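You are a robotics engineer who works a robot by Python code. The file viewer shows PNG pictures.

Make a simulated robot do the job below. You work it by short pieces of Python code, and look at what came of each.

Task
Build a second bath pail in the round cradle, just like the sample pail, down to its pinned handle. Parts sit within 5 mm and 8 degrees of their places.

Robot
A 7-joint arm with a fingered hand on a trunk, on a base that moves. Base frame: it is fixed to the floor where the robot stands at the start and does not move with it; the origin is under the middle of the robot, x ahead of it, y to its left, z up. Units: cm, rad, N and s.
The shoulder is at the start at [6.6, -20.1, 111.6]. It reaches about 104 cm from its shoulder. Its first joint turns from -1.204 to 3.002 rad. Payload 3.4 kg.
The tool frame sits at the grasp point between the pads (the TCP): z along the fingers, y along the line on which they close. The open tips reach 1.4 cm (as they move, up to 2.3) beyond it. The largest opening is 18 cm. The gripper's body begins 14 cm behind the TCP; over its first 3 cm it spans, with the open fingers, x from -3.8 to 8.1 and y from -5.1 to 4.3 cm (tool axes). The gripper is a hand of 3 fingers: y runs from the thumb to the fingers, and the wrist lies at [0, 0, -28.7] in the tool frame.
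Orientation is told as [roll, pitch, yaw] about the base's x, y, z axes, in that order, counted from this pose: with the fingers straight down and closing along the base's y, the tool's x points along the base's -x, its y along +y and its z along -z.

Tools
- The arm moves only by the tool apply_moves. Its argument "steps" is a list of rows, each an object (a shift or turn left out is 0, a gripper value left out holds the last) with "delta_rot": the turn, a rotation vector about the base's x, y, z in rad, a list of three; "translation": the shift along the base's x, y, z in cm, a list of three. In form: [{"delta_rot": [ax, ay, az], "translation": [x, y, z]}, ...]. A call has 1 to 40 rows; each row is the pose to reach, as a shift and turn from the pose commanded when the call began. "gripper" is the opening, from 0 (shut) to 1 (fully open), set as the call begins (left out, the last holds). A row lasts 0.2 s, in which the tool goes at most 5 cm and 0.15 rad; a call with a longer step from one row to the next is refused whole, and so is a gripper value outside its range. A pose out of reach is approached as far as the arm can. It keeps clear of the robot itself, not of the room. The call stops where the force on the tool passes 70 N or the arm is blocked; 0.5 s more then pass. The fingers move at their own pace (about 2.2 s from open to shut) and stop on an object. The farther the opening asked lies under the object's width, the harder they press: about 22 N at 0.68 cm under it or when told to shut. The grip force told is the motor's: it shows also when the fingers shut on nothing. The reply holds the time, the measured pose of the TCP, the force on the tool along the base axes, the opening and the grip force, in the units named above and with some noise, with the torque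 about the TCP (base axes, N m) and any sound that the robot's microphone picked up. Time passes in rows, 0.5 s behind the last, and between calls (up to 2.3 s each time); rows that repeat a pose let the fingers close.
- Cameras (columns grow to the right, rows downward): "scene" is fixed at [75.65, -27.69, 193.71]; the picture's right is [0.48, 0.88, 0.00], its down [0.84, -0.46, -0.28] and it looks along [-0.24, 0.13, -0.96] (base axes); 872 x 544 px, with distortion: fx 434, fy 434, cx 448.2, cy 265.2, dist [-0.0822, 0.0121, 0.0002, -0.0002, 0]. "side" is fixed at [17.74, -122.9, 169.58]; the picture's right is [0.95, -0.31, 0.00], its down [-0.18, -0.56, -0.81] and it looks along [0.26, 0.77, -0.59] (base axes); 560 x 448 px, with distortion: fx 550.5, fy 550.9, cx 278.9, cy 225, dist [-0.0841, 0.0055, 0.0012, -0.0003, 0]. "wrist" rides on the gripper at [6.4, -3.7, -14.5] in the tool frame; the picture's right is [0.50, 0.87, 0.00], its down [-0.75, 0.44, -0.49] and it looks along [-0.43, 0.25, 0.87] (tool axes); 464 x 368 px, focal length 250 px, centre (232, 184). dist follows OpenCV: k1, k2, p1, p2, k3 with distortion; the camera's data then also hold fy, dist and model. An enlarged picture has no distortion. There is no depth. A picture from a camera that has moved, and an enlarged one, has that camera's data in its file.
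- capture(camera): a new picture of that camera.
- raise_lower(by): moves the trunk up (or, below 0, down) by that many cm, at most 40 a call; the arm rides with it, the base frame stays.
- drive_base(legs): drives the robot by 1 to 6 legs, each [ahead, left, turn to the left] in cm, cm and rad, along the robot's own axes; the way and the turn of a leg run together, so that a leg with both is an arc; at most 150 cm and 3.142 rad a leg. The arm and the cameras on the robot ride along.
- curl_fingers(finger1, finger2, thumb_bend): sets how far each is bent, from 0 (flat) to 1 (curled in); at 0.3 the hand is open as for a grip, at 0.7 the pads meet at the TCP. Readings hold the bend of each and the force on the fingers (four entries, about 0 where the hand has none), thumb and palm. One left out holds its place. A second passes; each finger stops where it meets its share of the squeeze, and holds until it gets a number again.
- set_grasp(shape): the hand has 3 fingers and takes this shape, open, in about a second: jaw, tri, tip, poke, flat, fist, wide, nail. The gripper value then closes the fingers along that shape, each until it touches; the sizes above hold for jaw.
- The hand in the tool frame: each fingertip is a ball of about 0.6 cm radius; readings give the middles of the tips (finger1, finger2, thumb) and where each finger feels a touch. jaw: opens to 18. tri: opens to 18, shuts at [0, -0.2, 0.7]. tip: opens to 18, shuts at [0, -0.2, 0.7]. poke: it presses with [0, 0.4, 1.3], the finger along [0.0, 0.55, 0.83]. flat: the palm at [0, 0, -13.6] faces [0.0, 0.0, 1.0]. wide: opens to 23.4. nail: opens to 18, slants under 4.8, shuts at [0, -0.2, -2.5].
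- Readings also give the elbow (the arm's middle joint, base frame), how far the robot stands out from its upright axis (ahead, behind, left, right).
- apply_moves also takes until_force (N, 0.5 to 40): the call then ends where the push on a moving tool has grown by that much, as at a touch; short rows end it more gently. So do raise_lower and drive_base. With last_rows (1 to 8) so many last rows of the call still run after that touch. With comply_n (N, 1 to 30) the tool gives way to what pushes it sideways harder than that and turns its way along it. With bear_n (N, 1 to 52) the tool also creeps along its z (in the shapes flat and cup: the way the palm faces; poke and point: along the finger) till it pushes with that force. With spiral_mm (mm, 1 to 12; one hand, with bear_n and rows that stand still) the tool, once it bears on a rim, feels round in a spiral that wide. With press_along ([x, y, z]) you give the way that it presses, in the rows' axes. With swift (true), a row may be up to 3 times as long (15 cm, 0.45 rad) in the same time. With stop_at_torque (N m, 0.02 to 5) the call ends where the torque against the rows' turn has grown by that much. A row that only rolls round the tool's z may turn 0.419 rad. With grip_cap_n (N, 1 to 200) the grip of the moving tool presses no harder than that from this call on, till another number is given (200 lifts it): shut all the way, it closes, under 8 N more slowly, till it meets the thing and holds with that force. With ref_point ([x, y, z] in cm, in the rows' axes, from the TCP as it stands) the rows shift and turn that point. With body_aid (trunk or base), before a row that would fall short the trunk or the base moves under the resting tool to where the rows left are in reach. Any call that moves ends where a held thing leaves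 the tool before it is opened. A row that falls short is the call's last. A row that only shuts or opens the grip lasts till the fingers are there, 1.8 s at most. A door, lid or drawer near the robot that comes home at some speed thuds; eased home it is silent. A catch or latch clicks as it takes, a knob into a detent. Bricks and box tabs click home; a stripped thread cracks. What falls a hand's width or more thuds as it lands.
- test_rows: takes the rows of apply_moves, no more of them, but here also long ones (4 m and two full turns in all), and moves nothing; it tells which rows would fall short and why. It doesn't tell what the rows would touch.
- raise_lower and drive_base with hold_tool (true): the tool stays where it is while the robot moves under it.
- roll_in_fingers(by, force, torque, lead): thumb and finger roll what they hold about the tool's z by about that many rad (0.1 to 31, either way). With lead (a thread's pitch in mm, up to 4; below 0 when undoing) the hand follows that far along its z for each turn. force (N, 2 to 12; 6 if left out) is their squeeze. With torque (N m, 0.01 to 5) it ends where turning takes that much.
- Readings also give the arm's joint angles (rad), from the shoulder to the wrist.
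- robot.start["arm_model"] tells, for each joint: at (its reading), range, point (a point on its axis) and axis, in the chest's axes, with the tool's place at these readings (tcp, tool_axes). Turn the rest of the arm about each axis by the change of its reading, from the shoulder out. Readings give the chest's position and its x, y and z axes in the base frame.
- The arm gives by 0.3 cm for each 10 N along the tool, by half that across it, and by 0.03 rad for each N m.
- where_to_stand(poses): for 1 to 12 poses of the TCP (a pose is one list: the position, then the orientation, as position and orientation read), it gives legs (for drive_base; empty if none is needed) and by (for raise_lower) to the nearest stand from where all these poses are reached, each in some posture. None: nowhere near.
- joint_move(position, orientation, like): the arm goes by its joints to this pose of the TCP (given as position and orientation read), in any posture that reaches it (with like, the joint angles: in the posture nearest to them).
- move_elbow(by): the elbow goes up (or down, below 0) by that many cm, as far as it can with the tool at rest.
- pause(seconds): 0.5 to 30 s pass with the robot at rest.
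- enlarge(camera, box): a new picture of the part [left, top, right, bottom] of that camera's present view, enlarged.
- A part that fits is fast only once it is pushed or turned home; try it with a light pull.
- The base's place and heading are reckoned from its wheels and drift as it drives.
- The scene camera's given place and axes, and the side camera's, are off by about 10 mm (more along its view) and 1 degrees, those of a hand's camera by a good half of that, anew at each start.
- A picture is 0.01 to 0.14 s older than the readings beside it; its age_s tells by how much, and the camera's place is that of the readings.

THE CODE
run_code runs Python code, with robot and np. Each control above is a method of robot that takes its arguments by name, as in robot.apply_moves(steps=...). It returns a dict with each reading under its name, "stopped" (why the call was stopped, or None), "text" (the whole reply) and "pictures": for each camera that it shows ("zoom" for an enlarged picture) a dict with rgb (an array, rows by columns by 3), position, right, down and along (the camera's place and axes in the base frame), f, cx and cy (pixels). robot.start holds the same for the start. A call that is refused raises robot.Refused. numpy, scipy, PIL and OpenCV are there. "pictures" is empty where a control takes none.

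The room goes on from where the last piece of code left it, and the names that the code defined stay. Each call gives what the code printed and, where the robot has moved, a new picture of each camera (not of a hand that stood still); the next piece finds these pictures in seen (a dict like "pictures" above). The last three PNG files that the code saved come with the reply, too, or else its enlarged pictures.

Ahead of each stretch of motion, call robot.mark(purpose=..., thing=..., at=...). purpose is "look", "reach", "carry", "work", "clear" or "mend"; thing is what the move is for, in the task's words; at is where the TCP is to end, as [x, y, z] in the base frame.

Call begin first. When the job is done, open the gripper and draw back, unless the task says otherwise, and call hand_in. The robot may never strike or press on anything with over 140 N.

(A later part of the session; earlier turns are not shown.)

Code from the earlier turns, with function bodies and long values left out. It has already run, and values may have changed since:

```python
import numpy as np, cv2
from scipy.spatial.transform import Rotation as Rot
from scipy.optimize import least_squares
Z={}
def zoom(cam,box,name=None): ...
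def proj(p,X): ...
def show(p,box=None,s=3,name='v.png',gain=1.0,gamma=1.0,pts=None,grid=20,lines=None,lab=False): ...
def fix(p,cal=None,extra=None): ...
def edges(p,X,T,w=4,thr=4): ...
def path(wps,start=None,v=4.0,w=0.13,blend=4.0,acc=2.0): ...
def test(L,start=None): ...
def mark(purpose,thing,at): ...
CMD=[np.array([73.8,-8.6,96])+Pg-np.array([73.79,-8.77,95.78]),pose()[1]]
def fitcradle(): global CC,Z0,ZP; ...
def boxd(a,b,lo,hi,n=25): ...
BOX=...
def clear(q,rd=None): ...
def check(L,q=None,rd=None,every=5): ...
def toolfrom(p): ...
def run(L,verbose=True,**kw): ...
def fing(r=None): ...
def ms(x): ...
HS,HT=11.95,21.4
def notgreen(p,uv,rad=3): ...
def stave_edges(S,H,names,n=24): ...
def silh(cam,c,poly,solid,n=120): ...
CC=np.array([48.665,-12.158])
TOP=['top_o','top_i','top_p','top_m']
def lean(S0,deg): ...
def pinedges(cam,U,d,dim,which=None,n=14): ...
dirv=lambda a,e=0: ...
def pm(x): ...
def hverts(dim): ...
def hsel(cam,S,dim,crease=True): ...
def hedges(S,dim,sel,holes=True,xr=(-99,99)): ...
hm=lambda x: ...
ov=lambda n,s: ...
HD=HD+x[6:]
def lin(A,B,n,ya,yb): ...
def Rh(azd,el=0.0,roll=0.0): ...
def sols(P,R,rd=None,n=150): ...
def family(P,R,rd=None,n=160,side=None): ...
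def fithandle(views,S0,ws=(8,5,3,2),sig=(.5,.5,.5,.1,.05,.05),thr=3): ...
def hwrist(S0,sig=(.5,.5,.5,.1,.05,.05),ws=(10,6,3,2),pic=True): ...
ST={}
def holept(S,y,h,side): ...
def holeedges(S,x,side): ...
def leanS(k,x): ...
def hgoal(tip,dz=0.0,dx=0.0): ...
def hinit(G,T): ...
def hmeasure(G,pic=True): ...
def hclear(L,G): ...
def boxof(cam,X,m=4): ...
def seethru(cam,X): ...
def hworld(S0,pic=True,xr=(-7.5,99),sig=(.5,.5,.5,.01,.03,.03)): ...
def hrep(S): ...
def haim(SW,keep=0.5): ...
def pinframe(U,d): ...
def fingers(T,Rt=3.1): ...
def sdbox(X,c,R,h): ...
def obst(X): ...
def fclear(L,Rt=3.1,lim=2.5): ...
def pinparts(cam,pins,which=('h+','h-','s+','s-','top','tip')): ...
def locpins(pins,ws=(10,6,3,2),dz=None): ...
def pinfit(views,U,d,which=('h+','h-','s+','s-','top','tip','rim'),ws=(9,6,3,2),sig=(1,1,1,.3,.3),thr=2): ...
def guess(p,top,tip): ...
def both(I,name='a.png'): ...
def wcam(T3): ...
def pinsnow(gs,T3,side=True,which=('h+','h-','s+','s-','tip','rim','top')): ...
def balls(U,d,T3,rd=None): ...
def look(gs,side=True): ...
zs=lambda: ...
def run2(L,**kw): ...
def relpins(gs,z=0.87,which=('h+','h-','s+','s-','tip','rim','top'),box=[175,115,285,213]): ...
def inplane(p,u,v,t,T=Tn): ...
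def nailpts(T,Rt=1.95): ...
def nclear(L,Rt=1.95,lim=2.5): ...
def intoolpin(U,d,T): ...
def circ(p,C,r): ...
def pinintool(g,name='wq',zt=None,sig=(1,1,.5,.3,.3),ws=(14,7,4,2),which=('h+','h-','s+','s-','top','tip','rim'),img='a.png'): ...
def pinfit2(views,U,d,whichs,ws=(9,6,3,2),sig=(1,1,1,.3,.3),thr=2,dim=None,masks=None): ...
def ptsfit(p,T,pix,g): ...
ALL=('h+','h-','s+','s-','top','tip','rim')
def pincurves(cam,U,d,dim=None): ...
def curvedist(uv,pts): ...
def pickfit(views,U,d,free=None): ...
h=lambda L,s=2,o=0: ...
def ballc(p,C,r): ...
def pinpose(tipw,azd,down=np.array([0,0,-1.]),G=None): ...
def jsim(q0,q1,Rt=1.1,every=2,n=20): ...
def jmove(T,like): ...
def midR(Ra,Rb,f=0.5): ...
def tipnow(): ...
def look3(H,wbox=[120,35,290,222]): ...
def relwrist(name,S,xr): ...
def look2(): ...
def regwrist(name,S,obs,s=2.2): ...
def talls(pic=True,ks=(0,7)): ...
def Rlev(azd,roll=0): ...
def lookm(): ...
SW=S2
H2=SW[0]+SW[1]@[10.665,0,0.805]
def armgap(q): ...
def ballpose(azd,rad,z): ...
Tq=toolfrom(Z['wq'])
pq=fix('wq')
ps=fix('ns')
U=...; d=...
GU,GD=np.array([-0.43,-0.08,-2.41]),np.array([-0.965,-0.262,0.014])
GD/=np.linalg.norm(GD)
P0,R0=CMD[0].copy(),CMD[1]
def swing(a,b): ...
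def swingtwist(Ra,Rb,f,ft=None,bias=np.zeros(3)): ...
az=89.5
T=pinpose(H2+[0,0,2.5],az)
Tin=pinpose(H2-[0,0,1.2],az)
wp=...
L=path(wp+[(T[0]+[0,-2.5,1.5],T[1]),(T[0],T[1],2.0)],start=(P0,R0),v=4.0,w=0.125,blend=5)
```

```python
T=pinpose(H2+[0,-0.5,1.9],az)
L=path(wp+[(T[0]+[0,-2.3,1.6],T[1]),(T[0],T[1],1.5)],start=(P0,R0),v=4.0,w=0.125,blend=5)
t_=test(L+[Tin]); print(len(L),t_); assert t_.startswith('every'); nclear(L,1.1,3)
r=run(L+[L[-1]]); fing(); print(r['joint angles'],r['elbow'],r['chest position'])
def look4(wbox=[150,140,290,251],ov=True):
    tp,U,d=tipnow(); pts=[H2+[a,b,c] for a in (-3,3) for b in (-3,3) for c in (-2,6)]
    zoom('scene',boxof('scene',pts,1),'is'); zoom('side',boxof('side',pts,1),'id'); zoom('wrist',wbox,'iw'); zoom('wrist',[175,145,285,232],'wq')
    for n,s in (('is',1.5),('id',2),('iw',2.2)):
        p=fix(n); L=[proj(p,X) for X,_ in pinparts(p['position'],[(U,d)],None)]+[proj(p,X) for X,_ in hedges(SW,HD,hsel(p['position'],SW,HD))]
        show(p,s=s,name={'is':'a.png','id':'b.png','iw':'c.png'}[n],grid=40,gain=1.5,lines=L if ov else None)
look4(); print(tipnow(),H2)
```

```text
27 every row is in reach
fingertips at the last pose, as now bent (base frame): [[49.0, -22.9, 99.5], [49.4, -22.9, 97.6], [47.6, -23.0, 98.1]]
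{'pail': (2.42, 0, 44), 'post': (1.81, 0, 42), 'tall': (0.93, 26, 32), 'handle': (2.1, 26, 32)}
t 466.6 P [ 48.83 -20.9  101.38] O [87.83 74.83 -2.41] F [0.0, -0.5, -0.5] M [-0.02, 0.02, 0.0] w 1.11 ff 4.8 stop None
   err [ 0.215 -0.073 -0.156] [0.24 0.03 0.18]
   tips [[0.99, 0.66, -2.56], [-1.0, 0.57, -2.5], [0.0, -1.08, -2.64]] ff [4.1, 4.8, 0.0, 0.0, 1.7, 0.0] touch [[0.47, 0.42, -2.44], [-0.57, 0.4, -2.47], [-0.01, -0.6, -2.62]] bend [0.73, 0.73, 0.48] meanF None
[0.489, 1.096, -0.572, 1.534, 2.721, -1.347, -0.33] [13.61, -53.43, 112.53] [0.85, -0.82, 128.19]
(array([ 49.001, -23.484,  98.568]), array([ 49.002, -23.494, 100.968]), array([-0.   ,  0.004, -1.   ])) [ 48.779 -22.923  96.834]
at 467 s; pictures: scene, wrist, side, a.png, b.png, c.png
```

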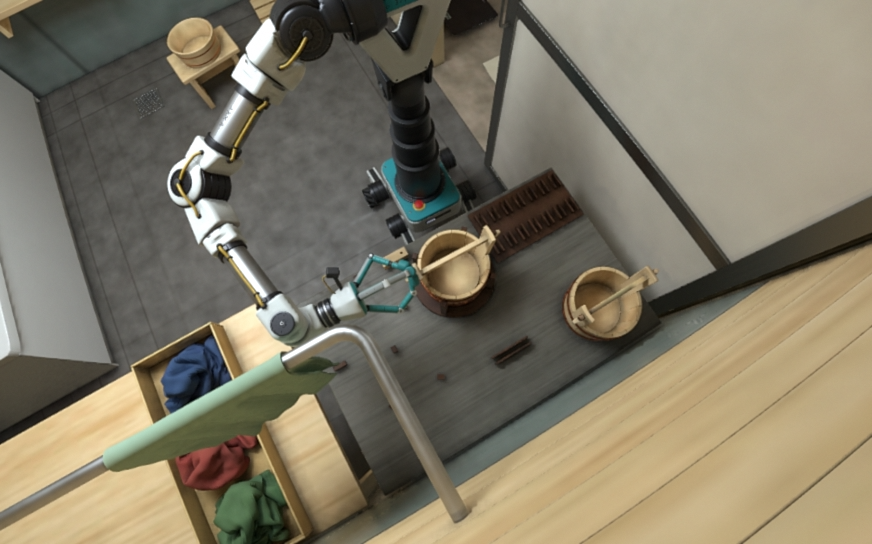

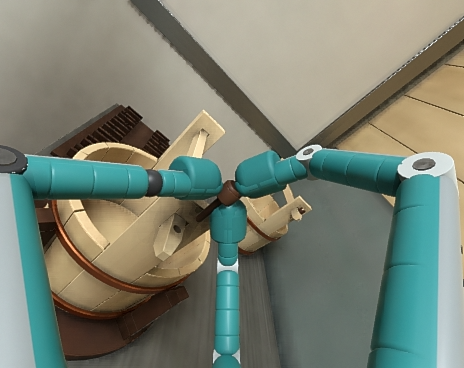

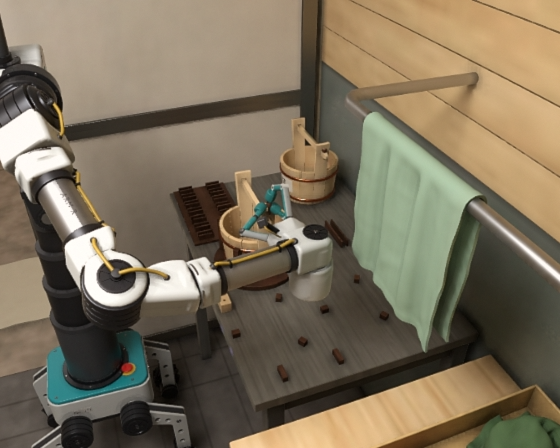

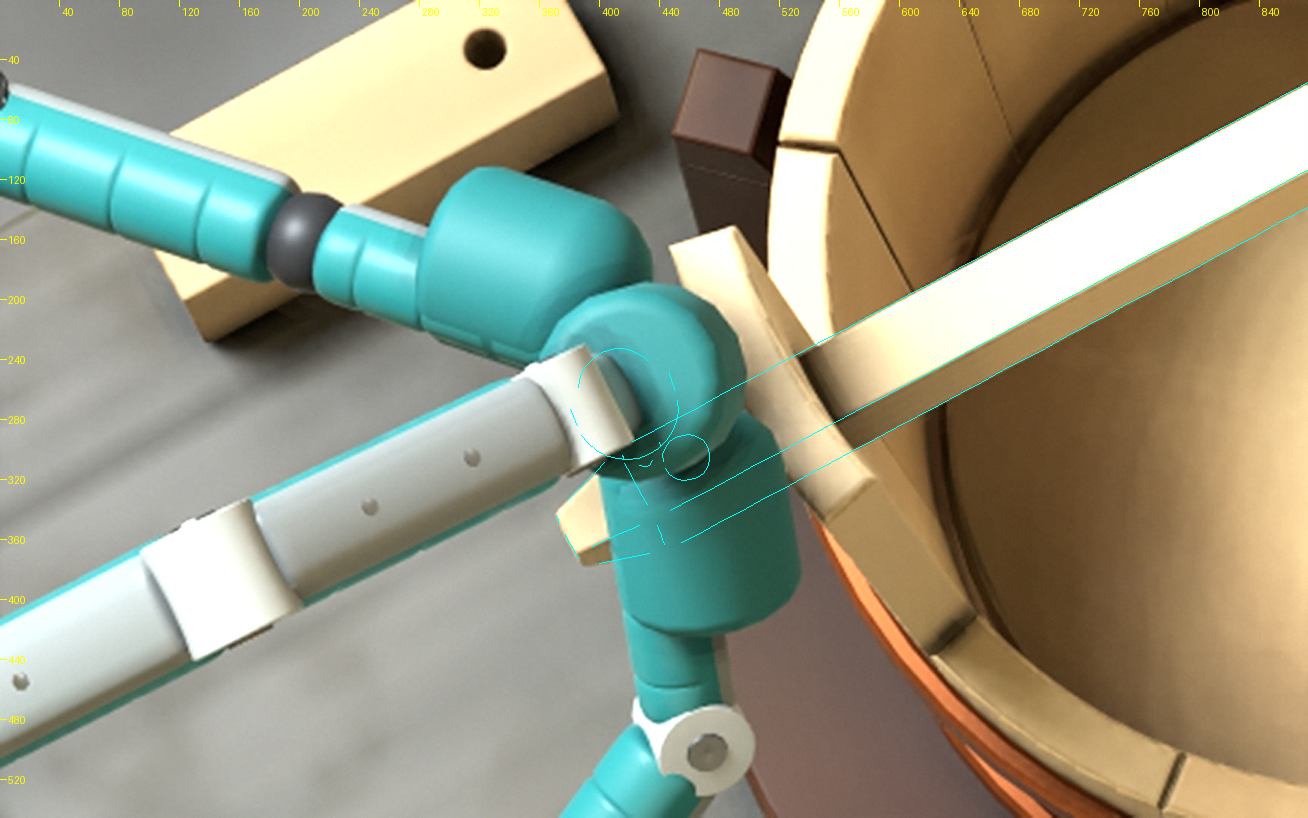

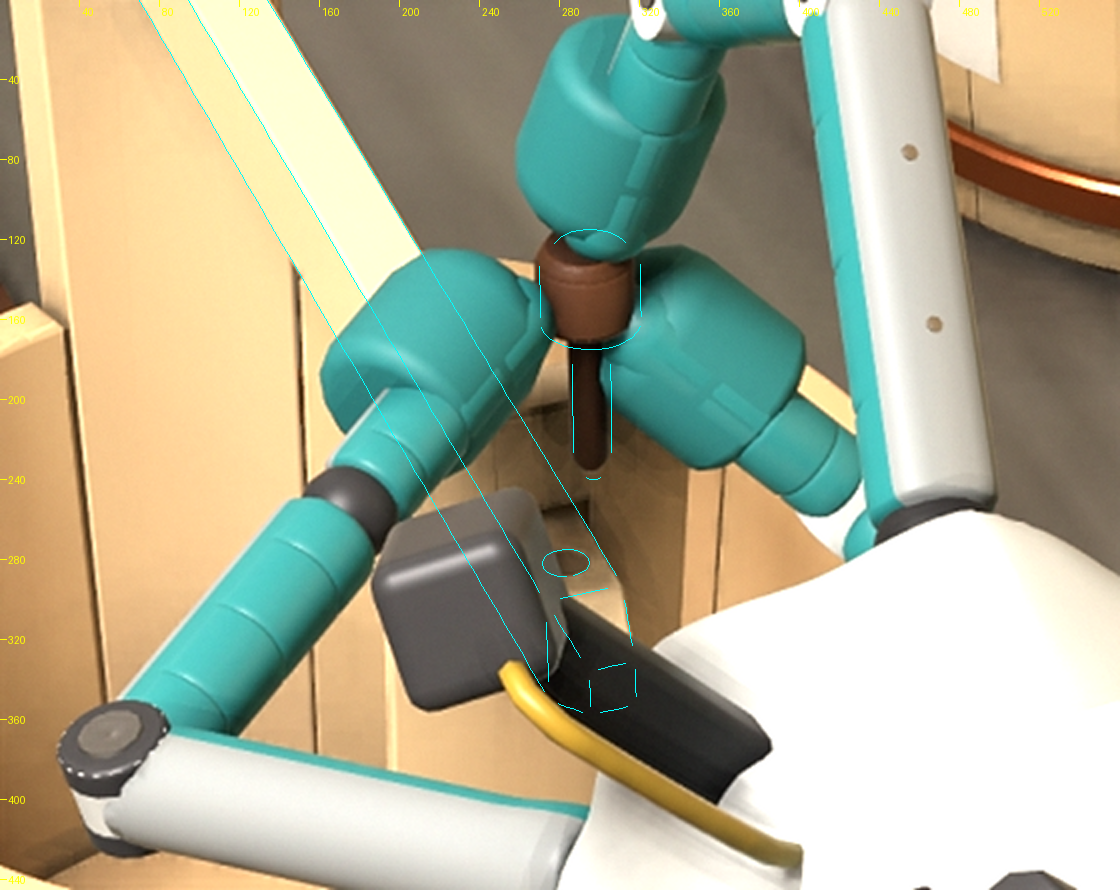

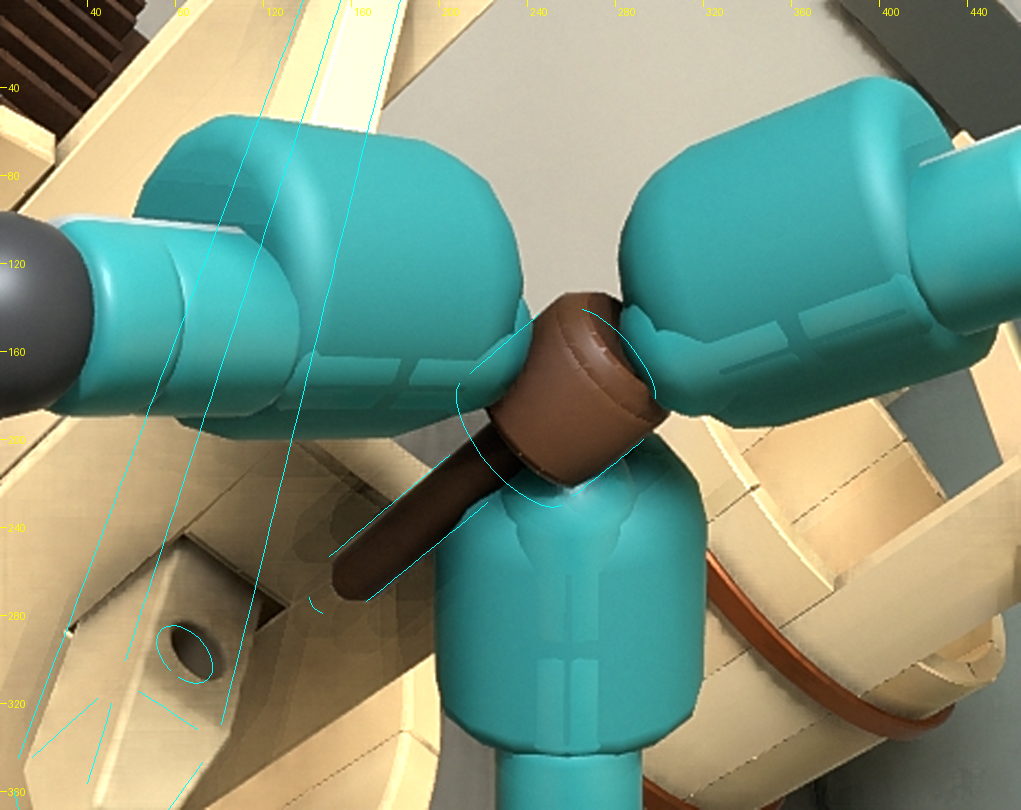

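```python
Tq=toolfrom(Z['wq']); pq=fix('wq')
U,d,e,n=pinfit2([pq],Tq[0]+Tq[1]@GU,Tq[1]@GD,[ALL],ws=(9,6,3,2)); print(e,n); intoolpin(U,d,Tq)
zoom('wrist',[20,90,300,345],'ww'); p=fix('ww')
L_=[proj(p,X) for X,_ in hedges(SW,HD,hsel(p['position'],SW,HD))]+[proj(p,X) for k in (0,7) for X,_ in stave_edges(ST[k],HT,TOP+['po','pi','mo','mi'])]
show(p,s=2.4,name='a.png',grid=40,gain=1.2,lines=L_)
show(pq,s=2,name='b.png',grid=0,gain=1.5,lines=[proj(pq,X) for X,_ in pinparts(pq['position'],[(U,d)],None)])
```

```text
0.19387276245777618 43
   U tool [-0.44 -0.07 -2.39] dir [-0.968 -0.25   0.023] angle -165.5
at 467 s; pictures: a.png, b.png
```

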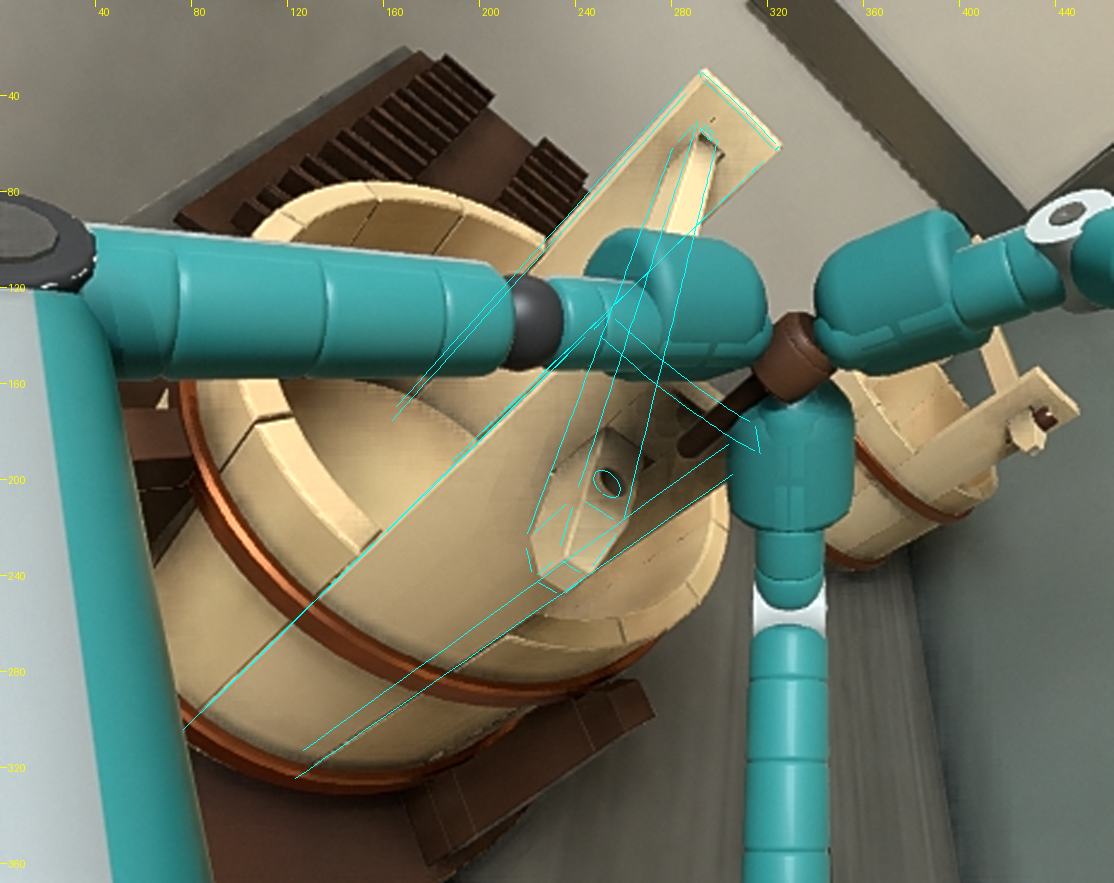

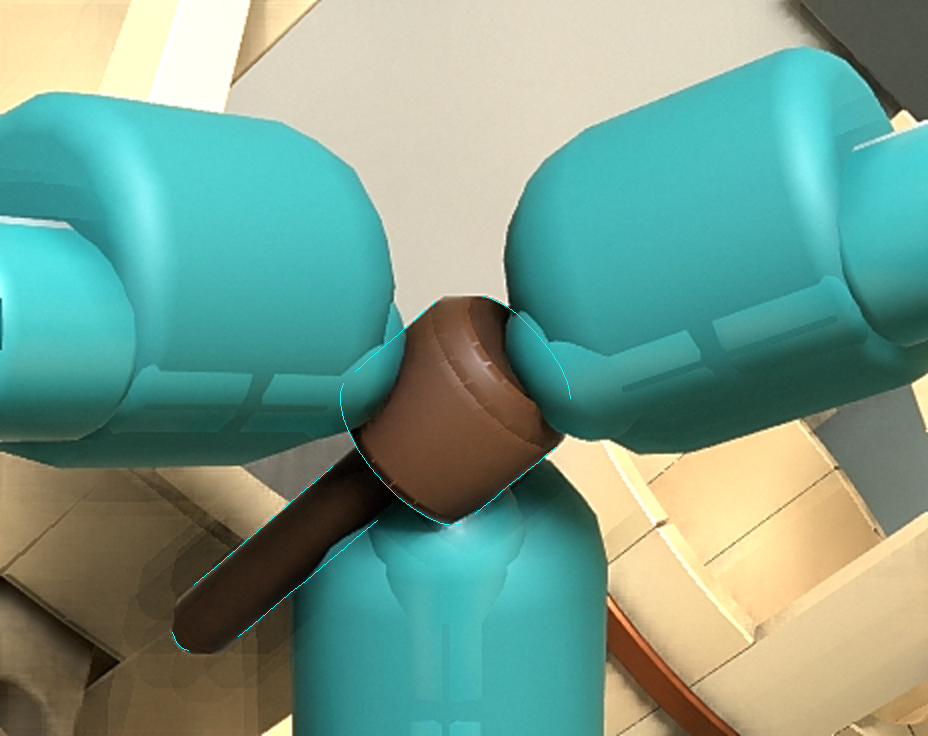

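```python
GU,GD=np.array([-0.435,-0.075,-2.40]),np.array([-0.968,-0.252,0.018]); GD/=np.linalg.norm(GD)
def reg2(pic=True):
    zoom('wrist',[20,90,300,345],'ww'); zoom('wrist',[140,185,250,272],'wh'); obs=[]
    p=fix('ww'); cam=p['position']
    parts=[(X,T) for X,T in stave_edges(ST[7],HT,['po','mo','mi','pi'],n=40)]+stave_edges(ST[0],HT,['top_i','top_p','top_m'])+[(X[-9:],T[-9:]) for X,T in stave_edges(ST[0],HT,['mi','pi'])]
    parts+=silh(cam,CC,[(11.39,Z0-1.3),(11.39,Z0-.1),(11.3,Z0)],True)
    obs+=[('ww',X,T,0.7) for X,T in parts]
    obs+=[('wh',X,T,1.0) for X,T in hedges(SW,HD,hsel(cam,SW,HD),xr=(9.9,13))]
    x=np.zeros(6)
    def cam_(n,x):
        p=fix(n); Rr=Rot.from_rotvec(x[3:]).as_matrix(); return dict(p,position=p['position']+x[:3],right=Rr@p['right'],down=Rr@p['down'],along=Rr@p['along'])
    for w in (1,0.55,0.35):
        E=[]
        for n,X,T,wt in obs:
            p=cam_(n,x); q,nn,ok=edges(p,X,T,max(1.5,w*(4 if n=='ww' else 9)),3); E.append((q,nn,ok&notgreen(p,q)))
        f=lambda x:np.r_[np.concatenate([((proj(cam_(n,x),X)-q)*nn).sum(1)[ok]*wt for (n,X,T,wt),(q,nn,ok) in zip(obs,E)]),x[:3]/.15,x[3:]/.004]
        R_=least_squares(f,x,loss='cauchy',f_scale=0.7,x_scale=[.1]*3+[.003]*3); x=R_.x
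    print('camera shift',x[:3].round(2),np.degrees(x[3:]).round(2),'fit %.2f/%d'%(np.median(abs(R_.fun[:-6])),len(R_.fun)-6))
    T=toolfrom(Z['wh']); c=fix('wh')['position']; Rr=Rot.from_rotvec(x[3:]).as_matrix(); Tt=(c+x[:3]+Rr@(T[0]-c),Rr@T[1])
    tip=Tt[0]+Tt[1]@(GU+2.4*GD); print('tool',Tt[0].round(2),'cmd',CMD[0].round(2),'point rel hole',(tip-H2).round(2),'axis',(Tt[1]@GD).round(3))
    if pic:
        p=cam_('wh',x); show(p,s=2.2,name='a.png',grid=0,gain=1.7,lines=[proj(p,X) for X,_ in hedges(SW,HD,hsel(cam,SW,HD),xr=(9.9,13))]+[proj(p,X) for X,_ in pinparts(p['position'],[(Tt[0]+Tt[1]@GU,Tt[1]@GD)],None)])
    return Tt,tip
Tt,tip=reg2()
pd=fix('id'); U,d,e,n=pinfit([pd],Tt[0]+Tt[1]@GU,Tt[1]@GD,which=('s+','s-','tip','rim','top'),ws=(6,3,2),sig=(.15,.15,.15,.01,.01)); print('side view:',(U+2.4*d-H2).round(2),e,n)
show(pd,[220,90,380,350],s=3,name='b.png',gain=1.6,lines=[proj(pd,X) for X,_ in pinparts(pd['position'],[(U,d)],None)]+[proj(pd,X) for X,_ in hedges(SW,HD,hsel(pd['position'],SW,HD))])
```

```text
camera shift [-0.08  0.01 -0.19] [ 0.03 -0.31  0.  ] fit 0.30/249
tool [ 48.96 -21.   101.43] cmd [ 48.76 -21.01 101.54] point rel hole [ 0.25 -0.46  1.78] axis [ 0.016  0.006 -1.   ]
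side view: [ 0.23 -0.43  1.81] 0.5642503179616254 29
at 467 s; pictures: a.png, b.png
```

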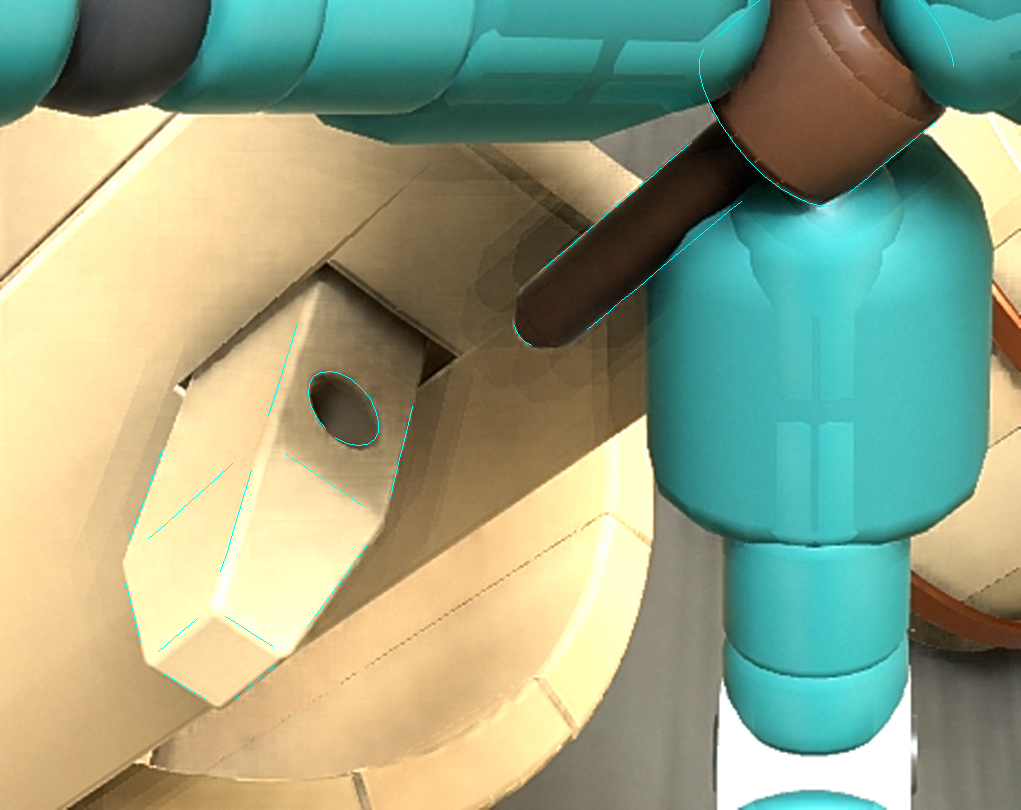

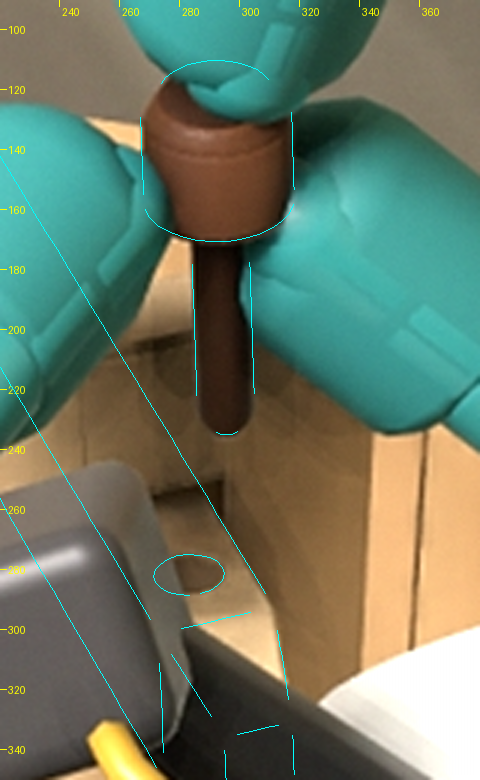

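```python
P0,R0=CMD[0].copy(),CMD[1]; dv=np.array([-0.20,0.42,0])
L=path([(P0+dv+[0,0,-0.6],R0),(P0+dv+[0,0,-1.45],R0)],start=tuple(CMD),v=0.5,w=0.05,blend=1.0,acc=0.3)
r=run(L+[L[-1]],until_force=2.5); fing(); print(r['joint angles'])
Tt,tip=reg2()
def sidefit(Tt):
    pts=[H2+[a,b,c] for a in (-3,3) for b in (-3,3) for c in (-2,6)]; zoom('side',boxof('side',pts,1),'id'); pd=fix('id')
    U,d,e,n=pinfit([pd],Tt[0]+Tt[1]@GU,Tt[1]@GD,which=('s+','s-','tip','rim','top'),ws=(6,3,2),sig=(.15,.15,.15,.01,.01)); print('side view:',(U+2.4*d-H2).round(2),e,n)
    a=show(pd,[220,130,380,350],s=3.5,name=None,gain=1.8,lines=[proj(pd,X) for X,_ in pinparts(pd['position'],[(U,d)],None)]+[proj(pd,X) for X,_ in hedges(SW,HD,hsel(pd['position'],SW,HD))])
    zoom('wrist',[172,195,232,243],'wt'); both([a,show(Z['wt'],s=2.1,name=None,gain=2.2,grid=0)],'b.png')
sidefit(Tt)
```

```text
t 468.0 P [ 48.61 -20.47 100.09] O [87.61 74.83 -2.69] F [0.2, -0.3, 0.6] M [0.01, -0.01, 0.02] w 1.07 ff 4.5 stop None
   err [ 0.195 -0.063  0.004] [0.18 0.03 0.12]
   tips [[1.01, 0.65, -2.5], [-1.0, 0.57, -2.5], [0.0, -1.08, -2.64]] ff [4.3, 4.8, 0.0, 0.0, 1.5, 0.0] touch [[0.59, 0.5, -2.59], [-0.56, 0.46, -2.46], [-0.14, -0.58, -2.56]] bend [0.73, 0.73, 0.48] meanF None
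[0.394, 1.03, -0.44, 1.532, 2.632, -1.377, -0.291]
camera shift [0.06 0.21 0.13] [-0.6  -0.03 -0.29] fit 0.32/248
tool [ 48.82 -20.65  99.99] cmd [ 48.56 -20.59 100.09] point rel hole [ 0.08 -0.15  0.36] axis [ 0.012 -0.003 -1.   ]
side view: [ 0.07 -0.09  0.43] 0.4284679357709608 25
at 468 s; pictures: scene, wrist, side, a.png, b.png
```

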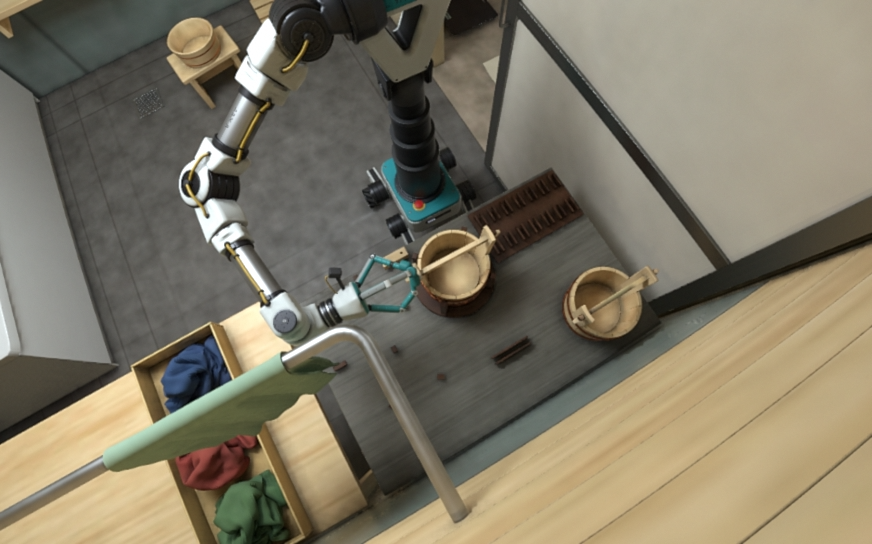

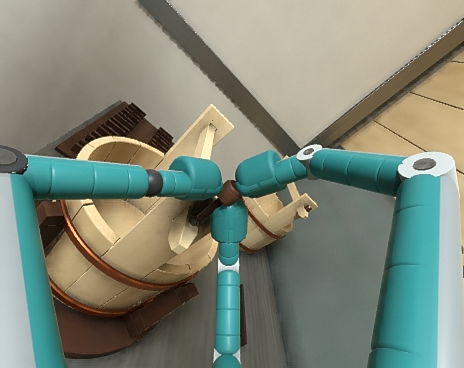

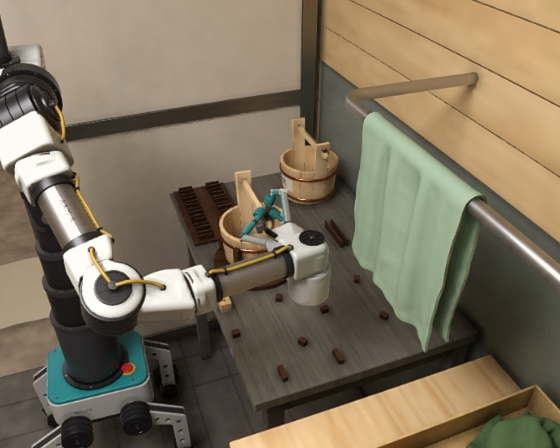

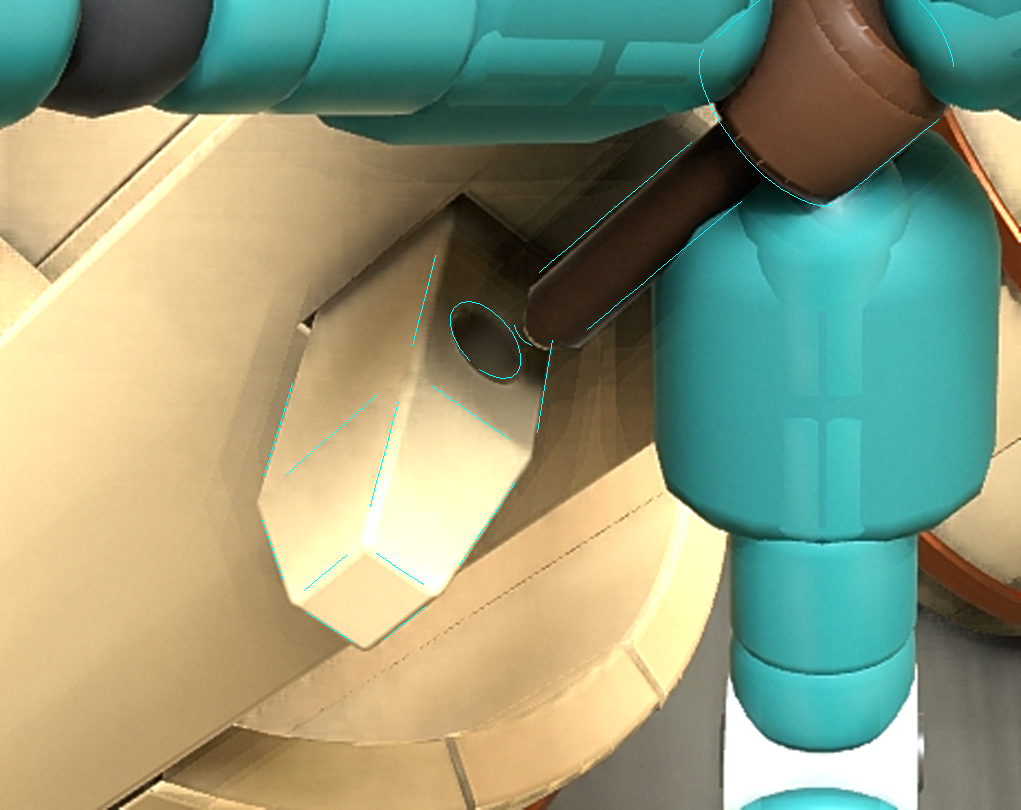

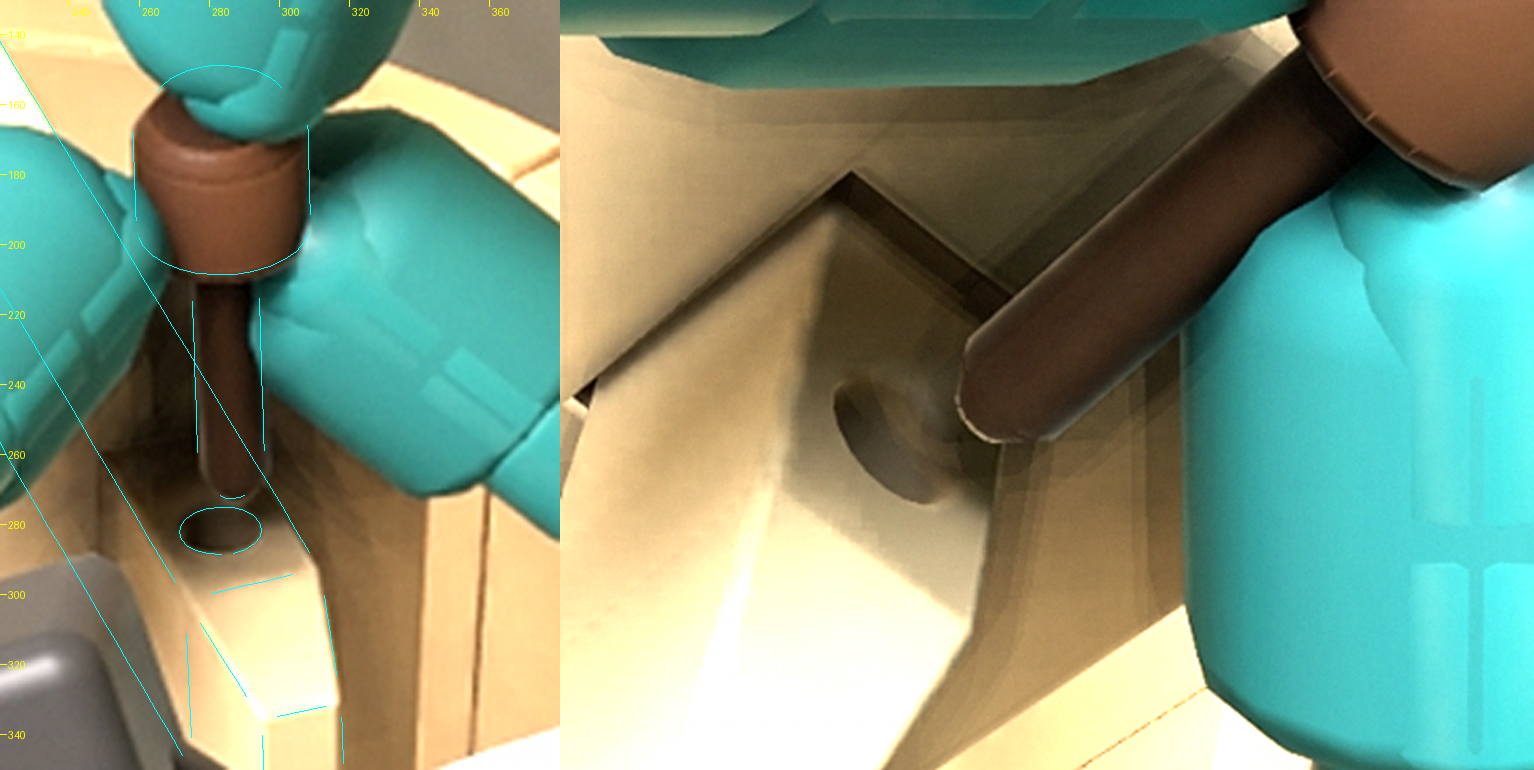

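```python
def repin():
    zoom('wrist',[175,145,285,232],'wq'); Tq=toolfrom(Z['wq']); pq=fix('wq')
    U,d,e,n=pinfit2([pq],Tq[0]+Tq[1]@GU,Tq[1]@GD,[ALL],ws=(7,5,3,2),sig=(.3,.3,.3,.2,.2)); print(e,n); intoolpin(U,d,Tq)
    show(pq,s=2,name='c.png',grid=0,gain=1.6,lines=[proj(pq,X) for X,_ in pinparts(pq['position'],[(U,d)],None)])
    return Tq[1].T@(U-Tq[0]),Tq[1].T@d
g=repin(); print((Tt[0]+Tt[1]@(g[0]+2.4*g[1])-H2).round(2),(Tt[1]@g[1]).round(3))
```

```text
0.17697441781682882 42
   U tool [-0.41 -0.06 -2.4 ] dir [-0.97  -0.241  0.023] angle -166.0
[ 0.12 -0.14  0.39] [ 0.023  0.002 -1.   ]
at 468 s; pictures: c.png
```

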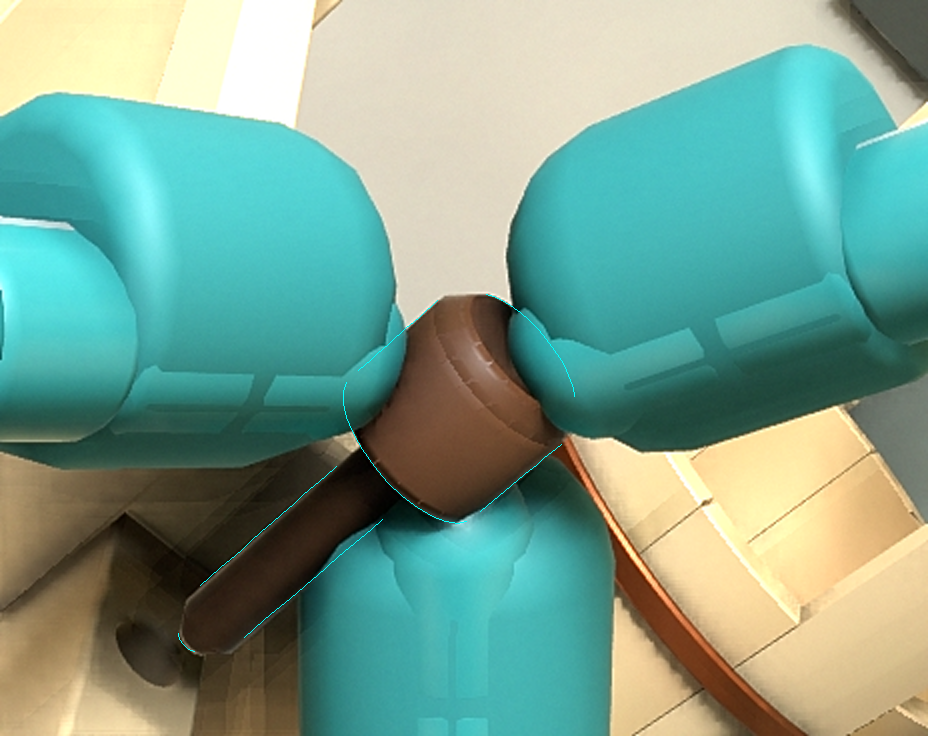

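```python
GU,GD=g[0],g[1]*[1,1,0.8]; GD/=np.linalg.norm(GD)
P0=CMD[0].copy(); dv=np.array([-0.10,0.10,0])
L=[(P0+dv*f_-[0,0,z],R0) for f_,z in ((0.7,0.08),(1,0.2),(1,0.32),(1,0.44),(1,0.54),(1,0.54))]
r=run(L,until_force=1.8); fing()
Tt,tip=reg2(); sidefit(Tt)
```

```text
t 469.5 P [ 48.33 -20.42  99.52] O [87.72 74.83 -2.58] F [0.5, 0.3, 0.2] M [0.0, 0.01, 0.0] w 1.07 ff 5.0 stop None
   err [ 0.015 -0.113 -0.026] [0.21 0.03 0.12]
   tips [[1.01, 0.65, -2.5], [-1.0, 0.57, -2.5], [0.0, -1.08, -2.64]] ff [4.2, 4.9, 0.0, 0.1, 1.5, 0.0] touch [[0.66, 0.54, -2.45], [-0.67, 0.55, -2.51], [-0.15, -0.54, -2.64]] bend [0.73, 0.73, 0.48] meanF None
camera shift [0.01 0.07 0.19] [-0.56 -0.04 -0.09] fit 0.25/243
tool [ 48.65 -20.51  99.44] cmd [ 48.46 -20.49  99.55] point rel hole [-0.03  0.   -0.16] axis [ 0.023 -0.002 -1.   ]
side view: [-0.09  0.03 -0.12] 0.2982180542193958 27
at 469 s; pictures: scene, wrist, side, a.png, b.png
```

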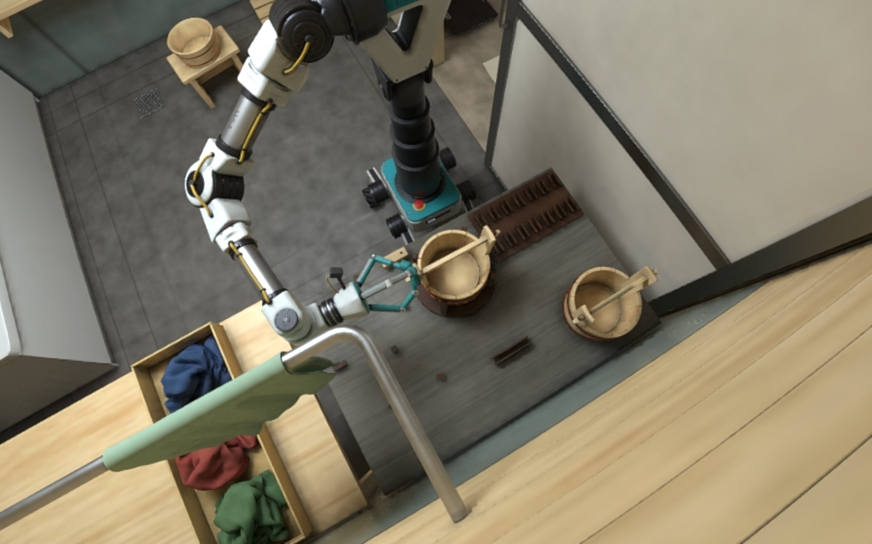

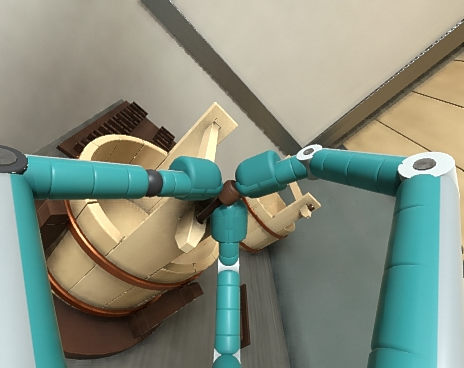

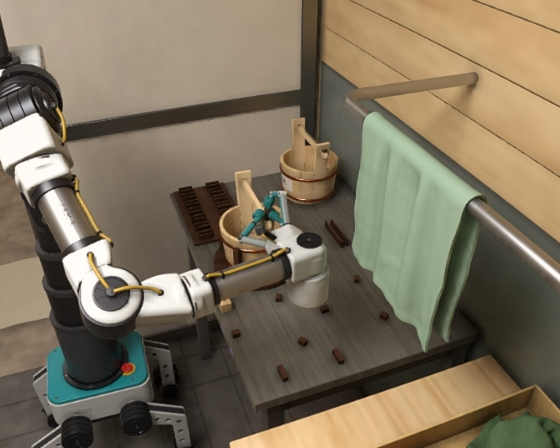

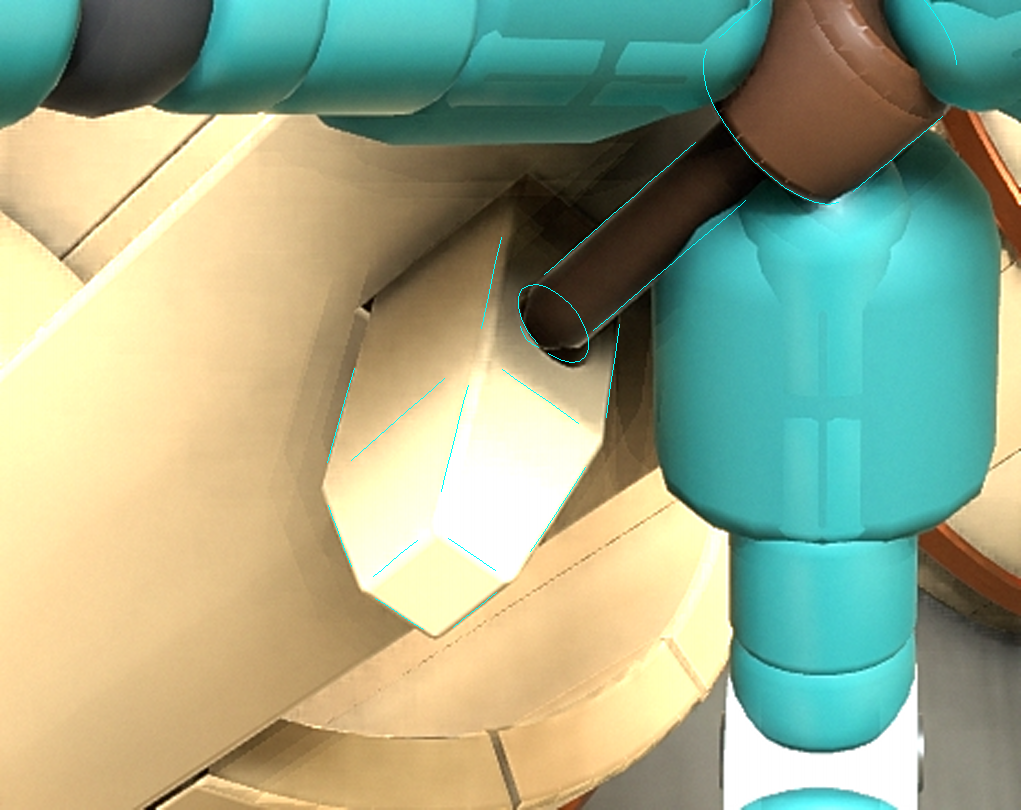

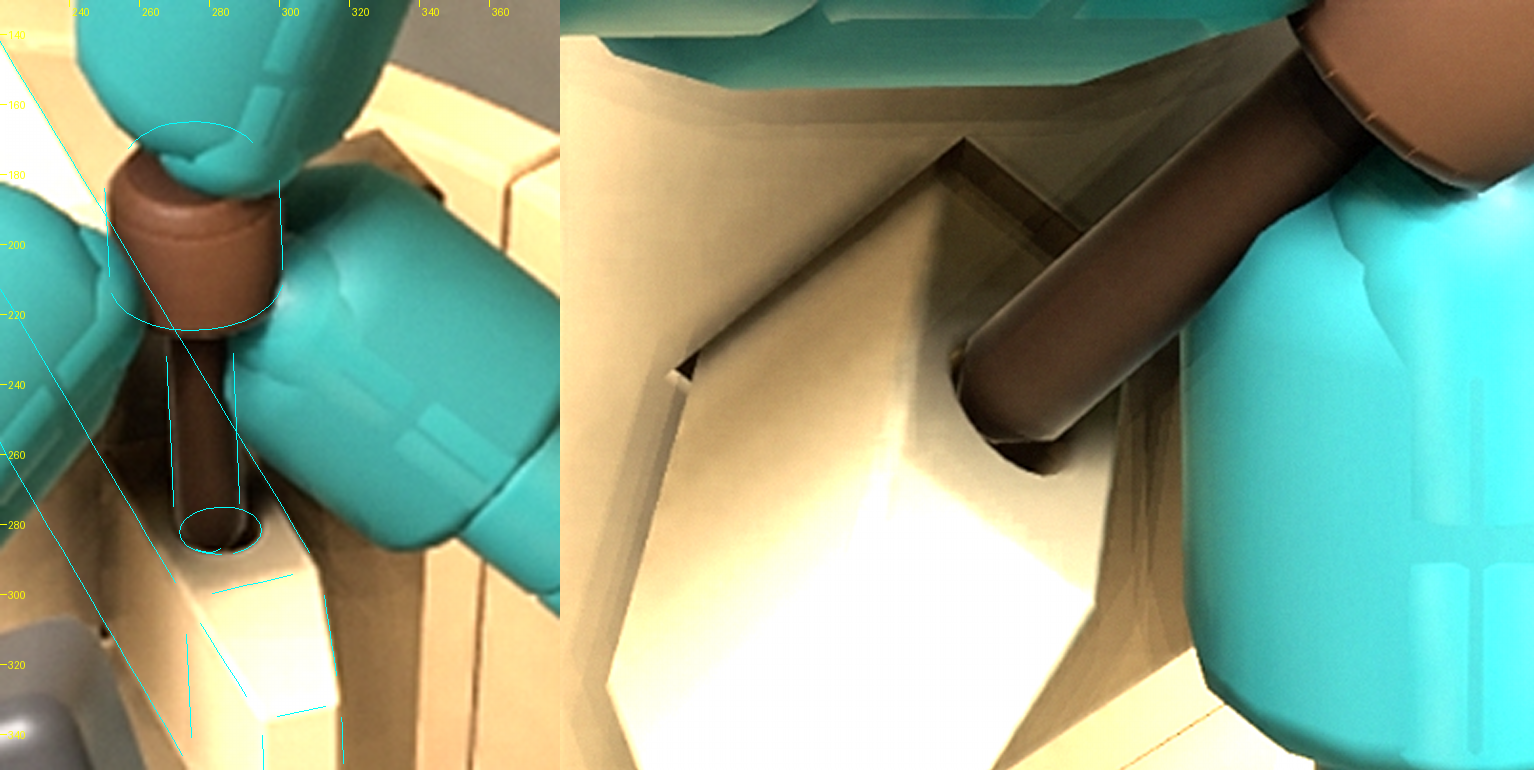

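```python
P0=CMD[0].copy()
L=[(P0+[0.03+0.025*z,-0.01,-z],R0) for z in (0.1,0.24,0.4,0.57,0.74,0.88,0.98,1.02,1.02)]
r=run(L,until_force=2.5); fing()
Tt,tip=reg2(); sidefit(Tt)
```

```text
t 471.5 P [ 48.48 -20.44  98.35] O [87.72 74.83 -2.58] F [-1.1, -0.3, -0.1] M [0.01, 0.02, -0.01] w 1.08 ff 5.8 stop None
   err [ 0.11  -0.123 -0.176] [0.21 0.03 0.12]
   tips [[1.01, 0.65, -2.5], [-1.0, 0.57, -2.5], [0.0, -1.08, -2.64]] ff [4.5, 5.2, 0.0, 0.1, 1.6, 0.0] touch [[0.59, 0.43, -2.5], [-0.58, 0.52, -2.54], [-0.11, -0.5, -2.65]] bend [0.73, 0.73, 0.48] meanF None
camera shift [0.14 0.3  0.07] [-0.37  0.15 -0.13] fit 0.25/223
tool [ 48.78 -20.38  98.32] cmd [ 48.52 -20.5   98.53] point rel hole [ 0.08  0.13 -1.28] axis [ 0.02  -0.001 -1.   ]
side view: [-0.02  0.09 -1.36] 0.7457240700307868 24
at 471 s; pictures: scene, wrist, side, a.png, b.png
```

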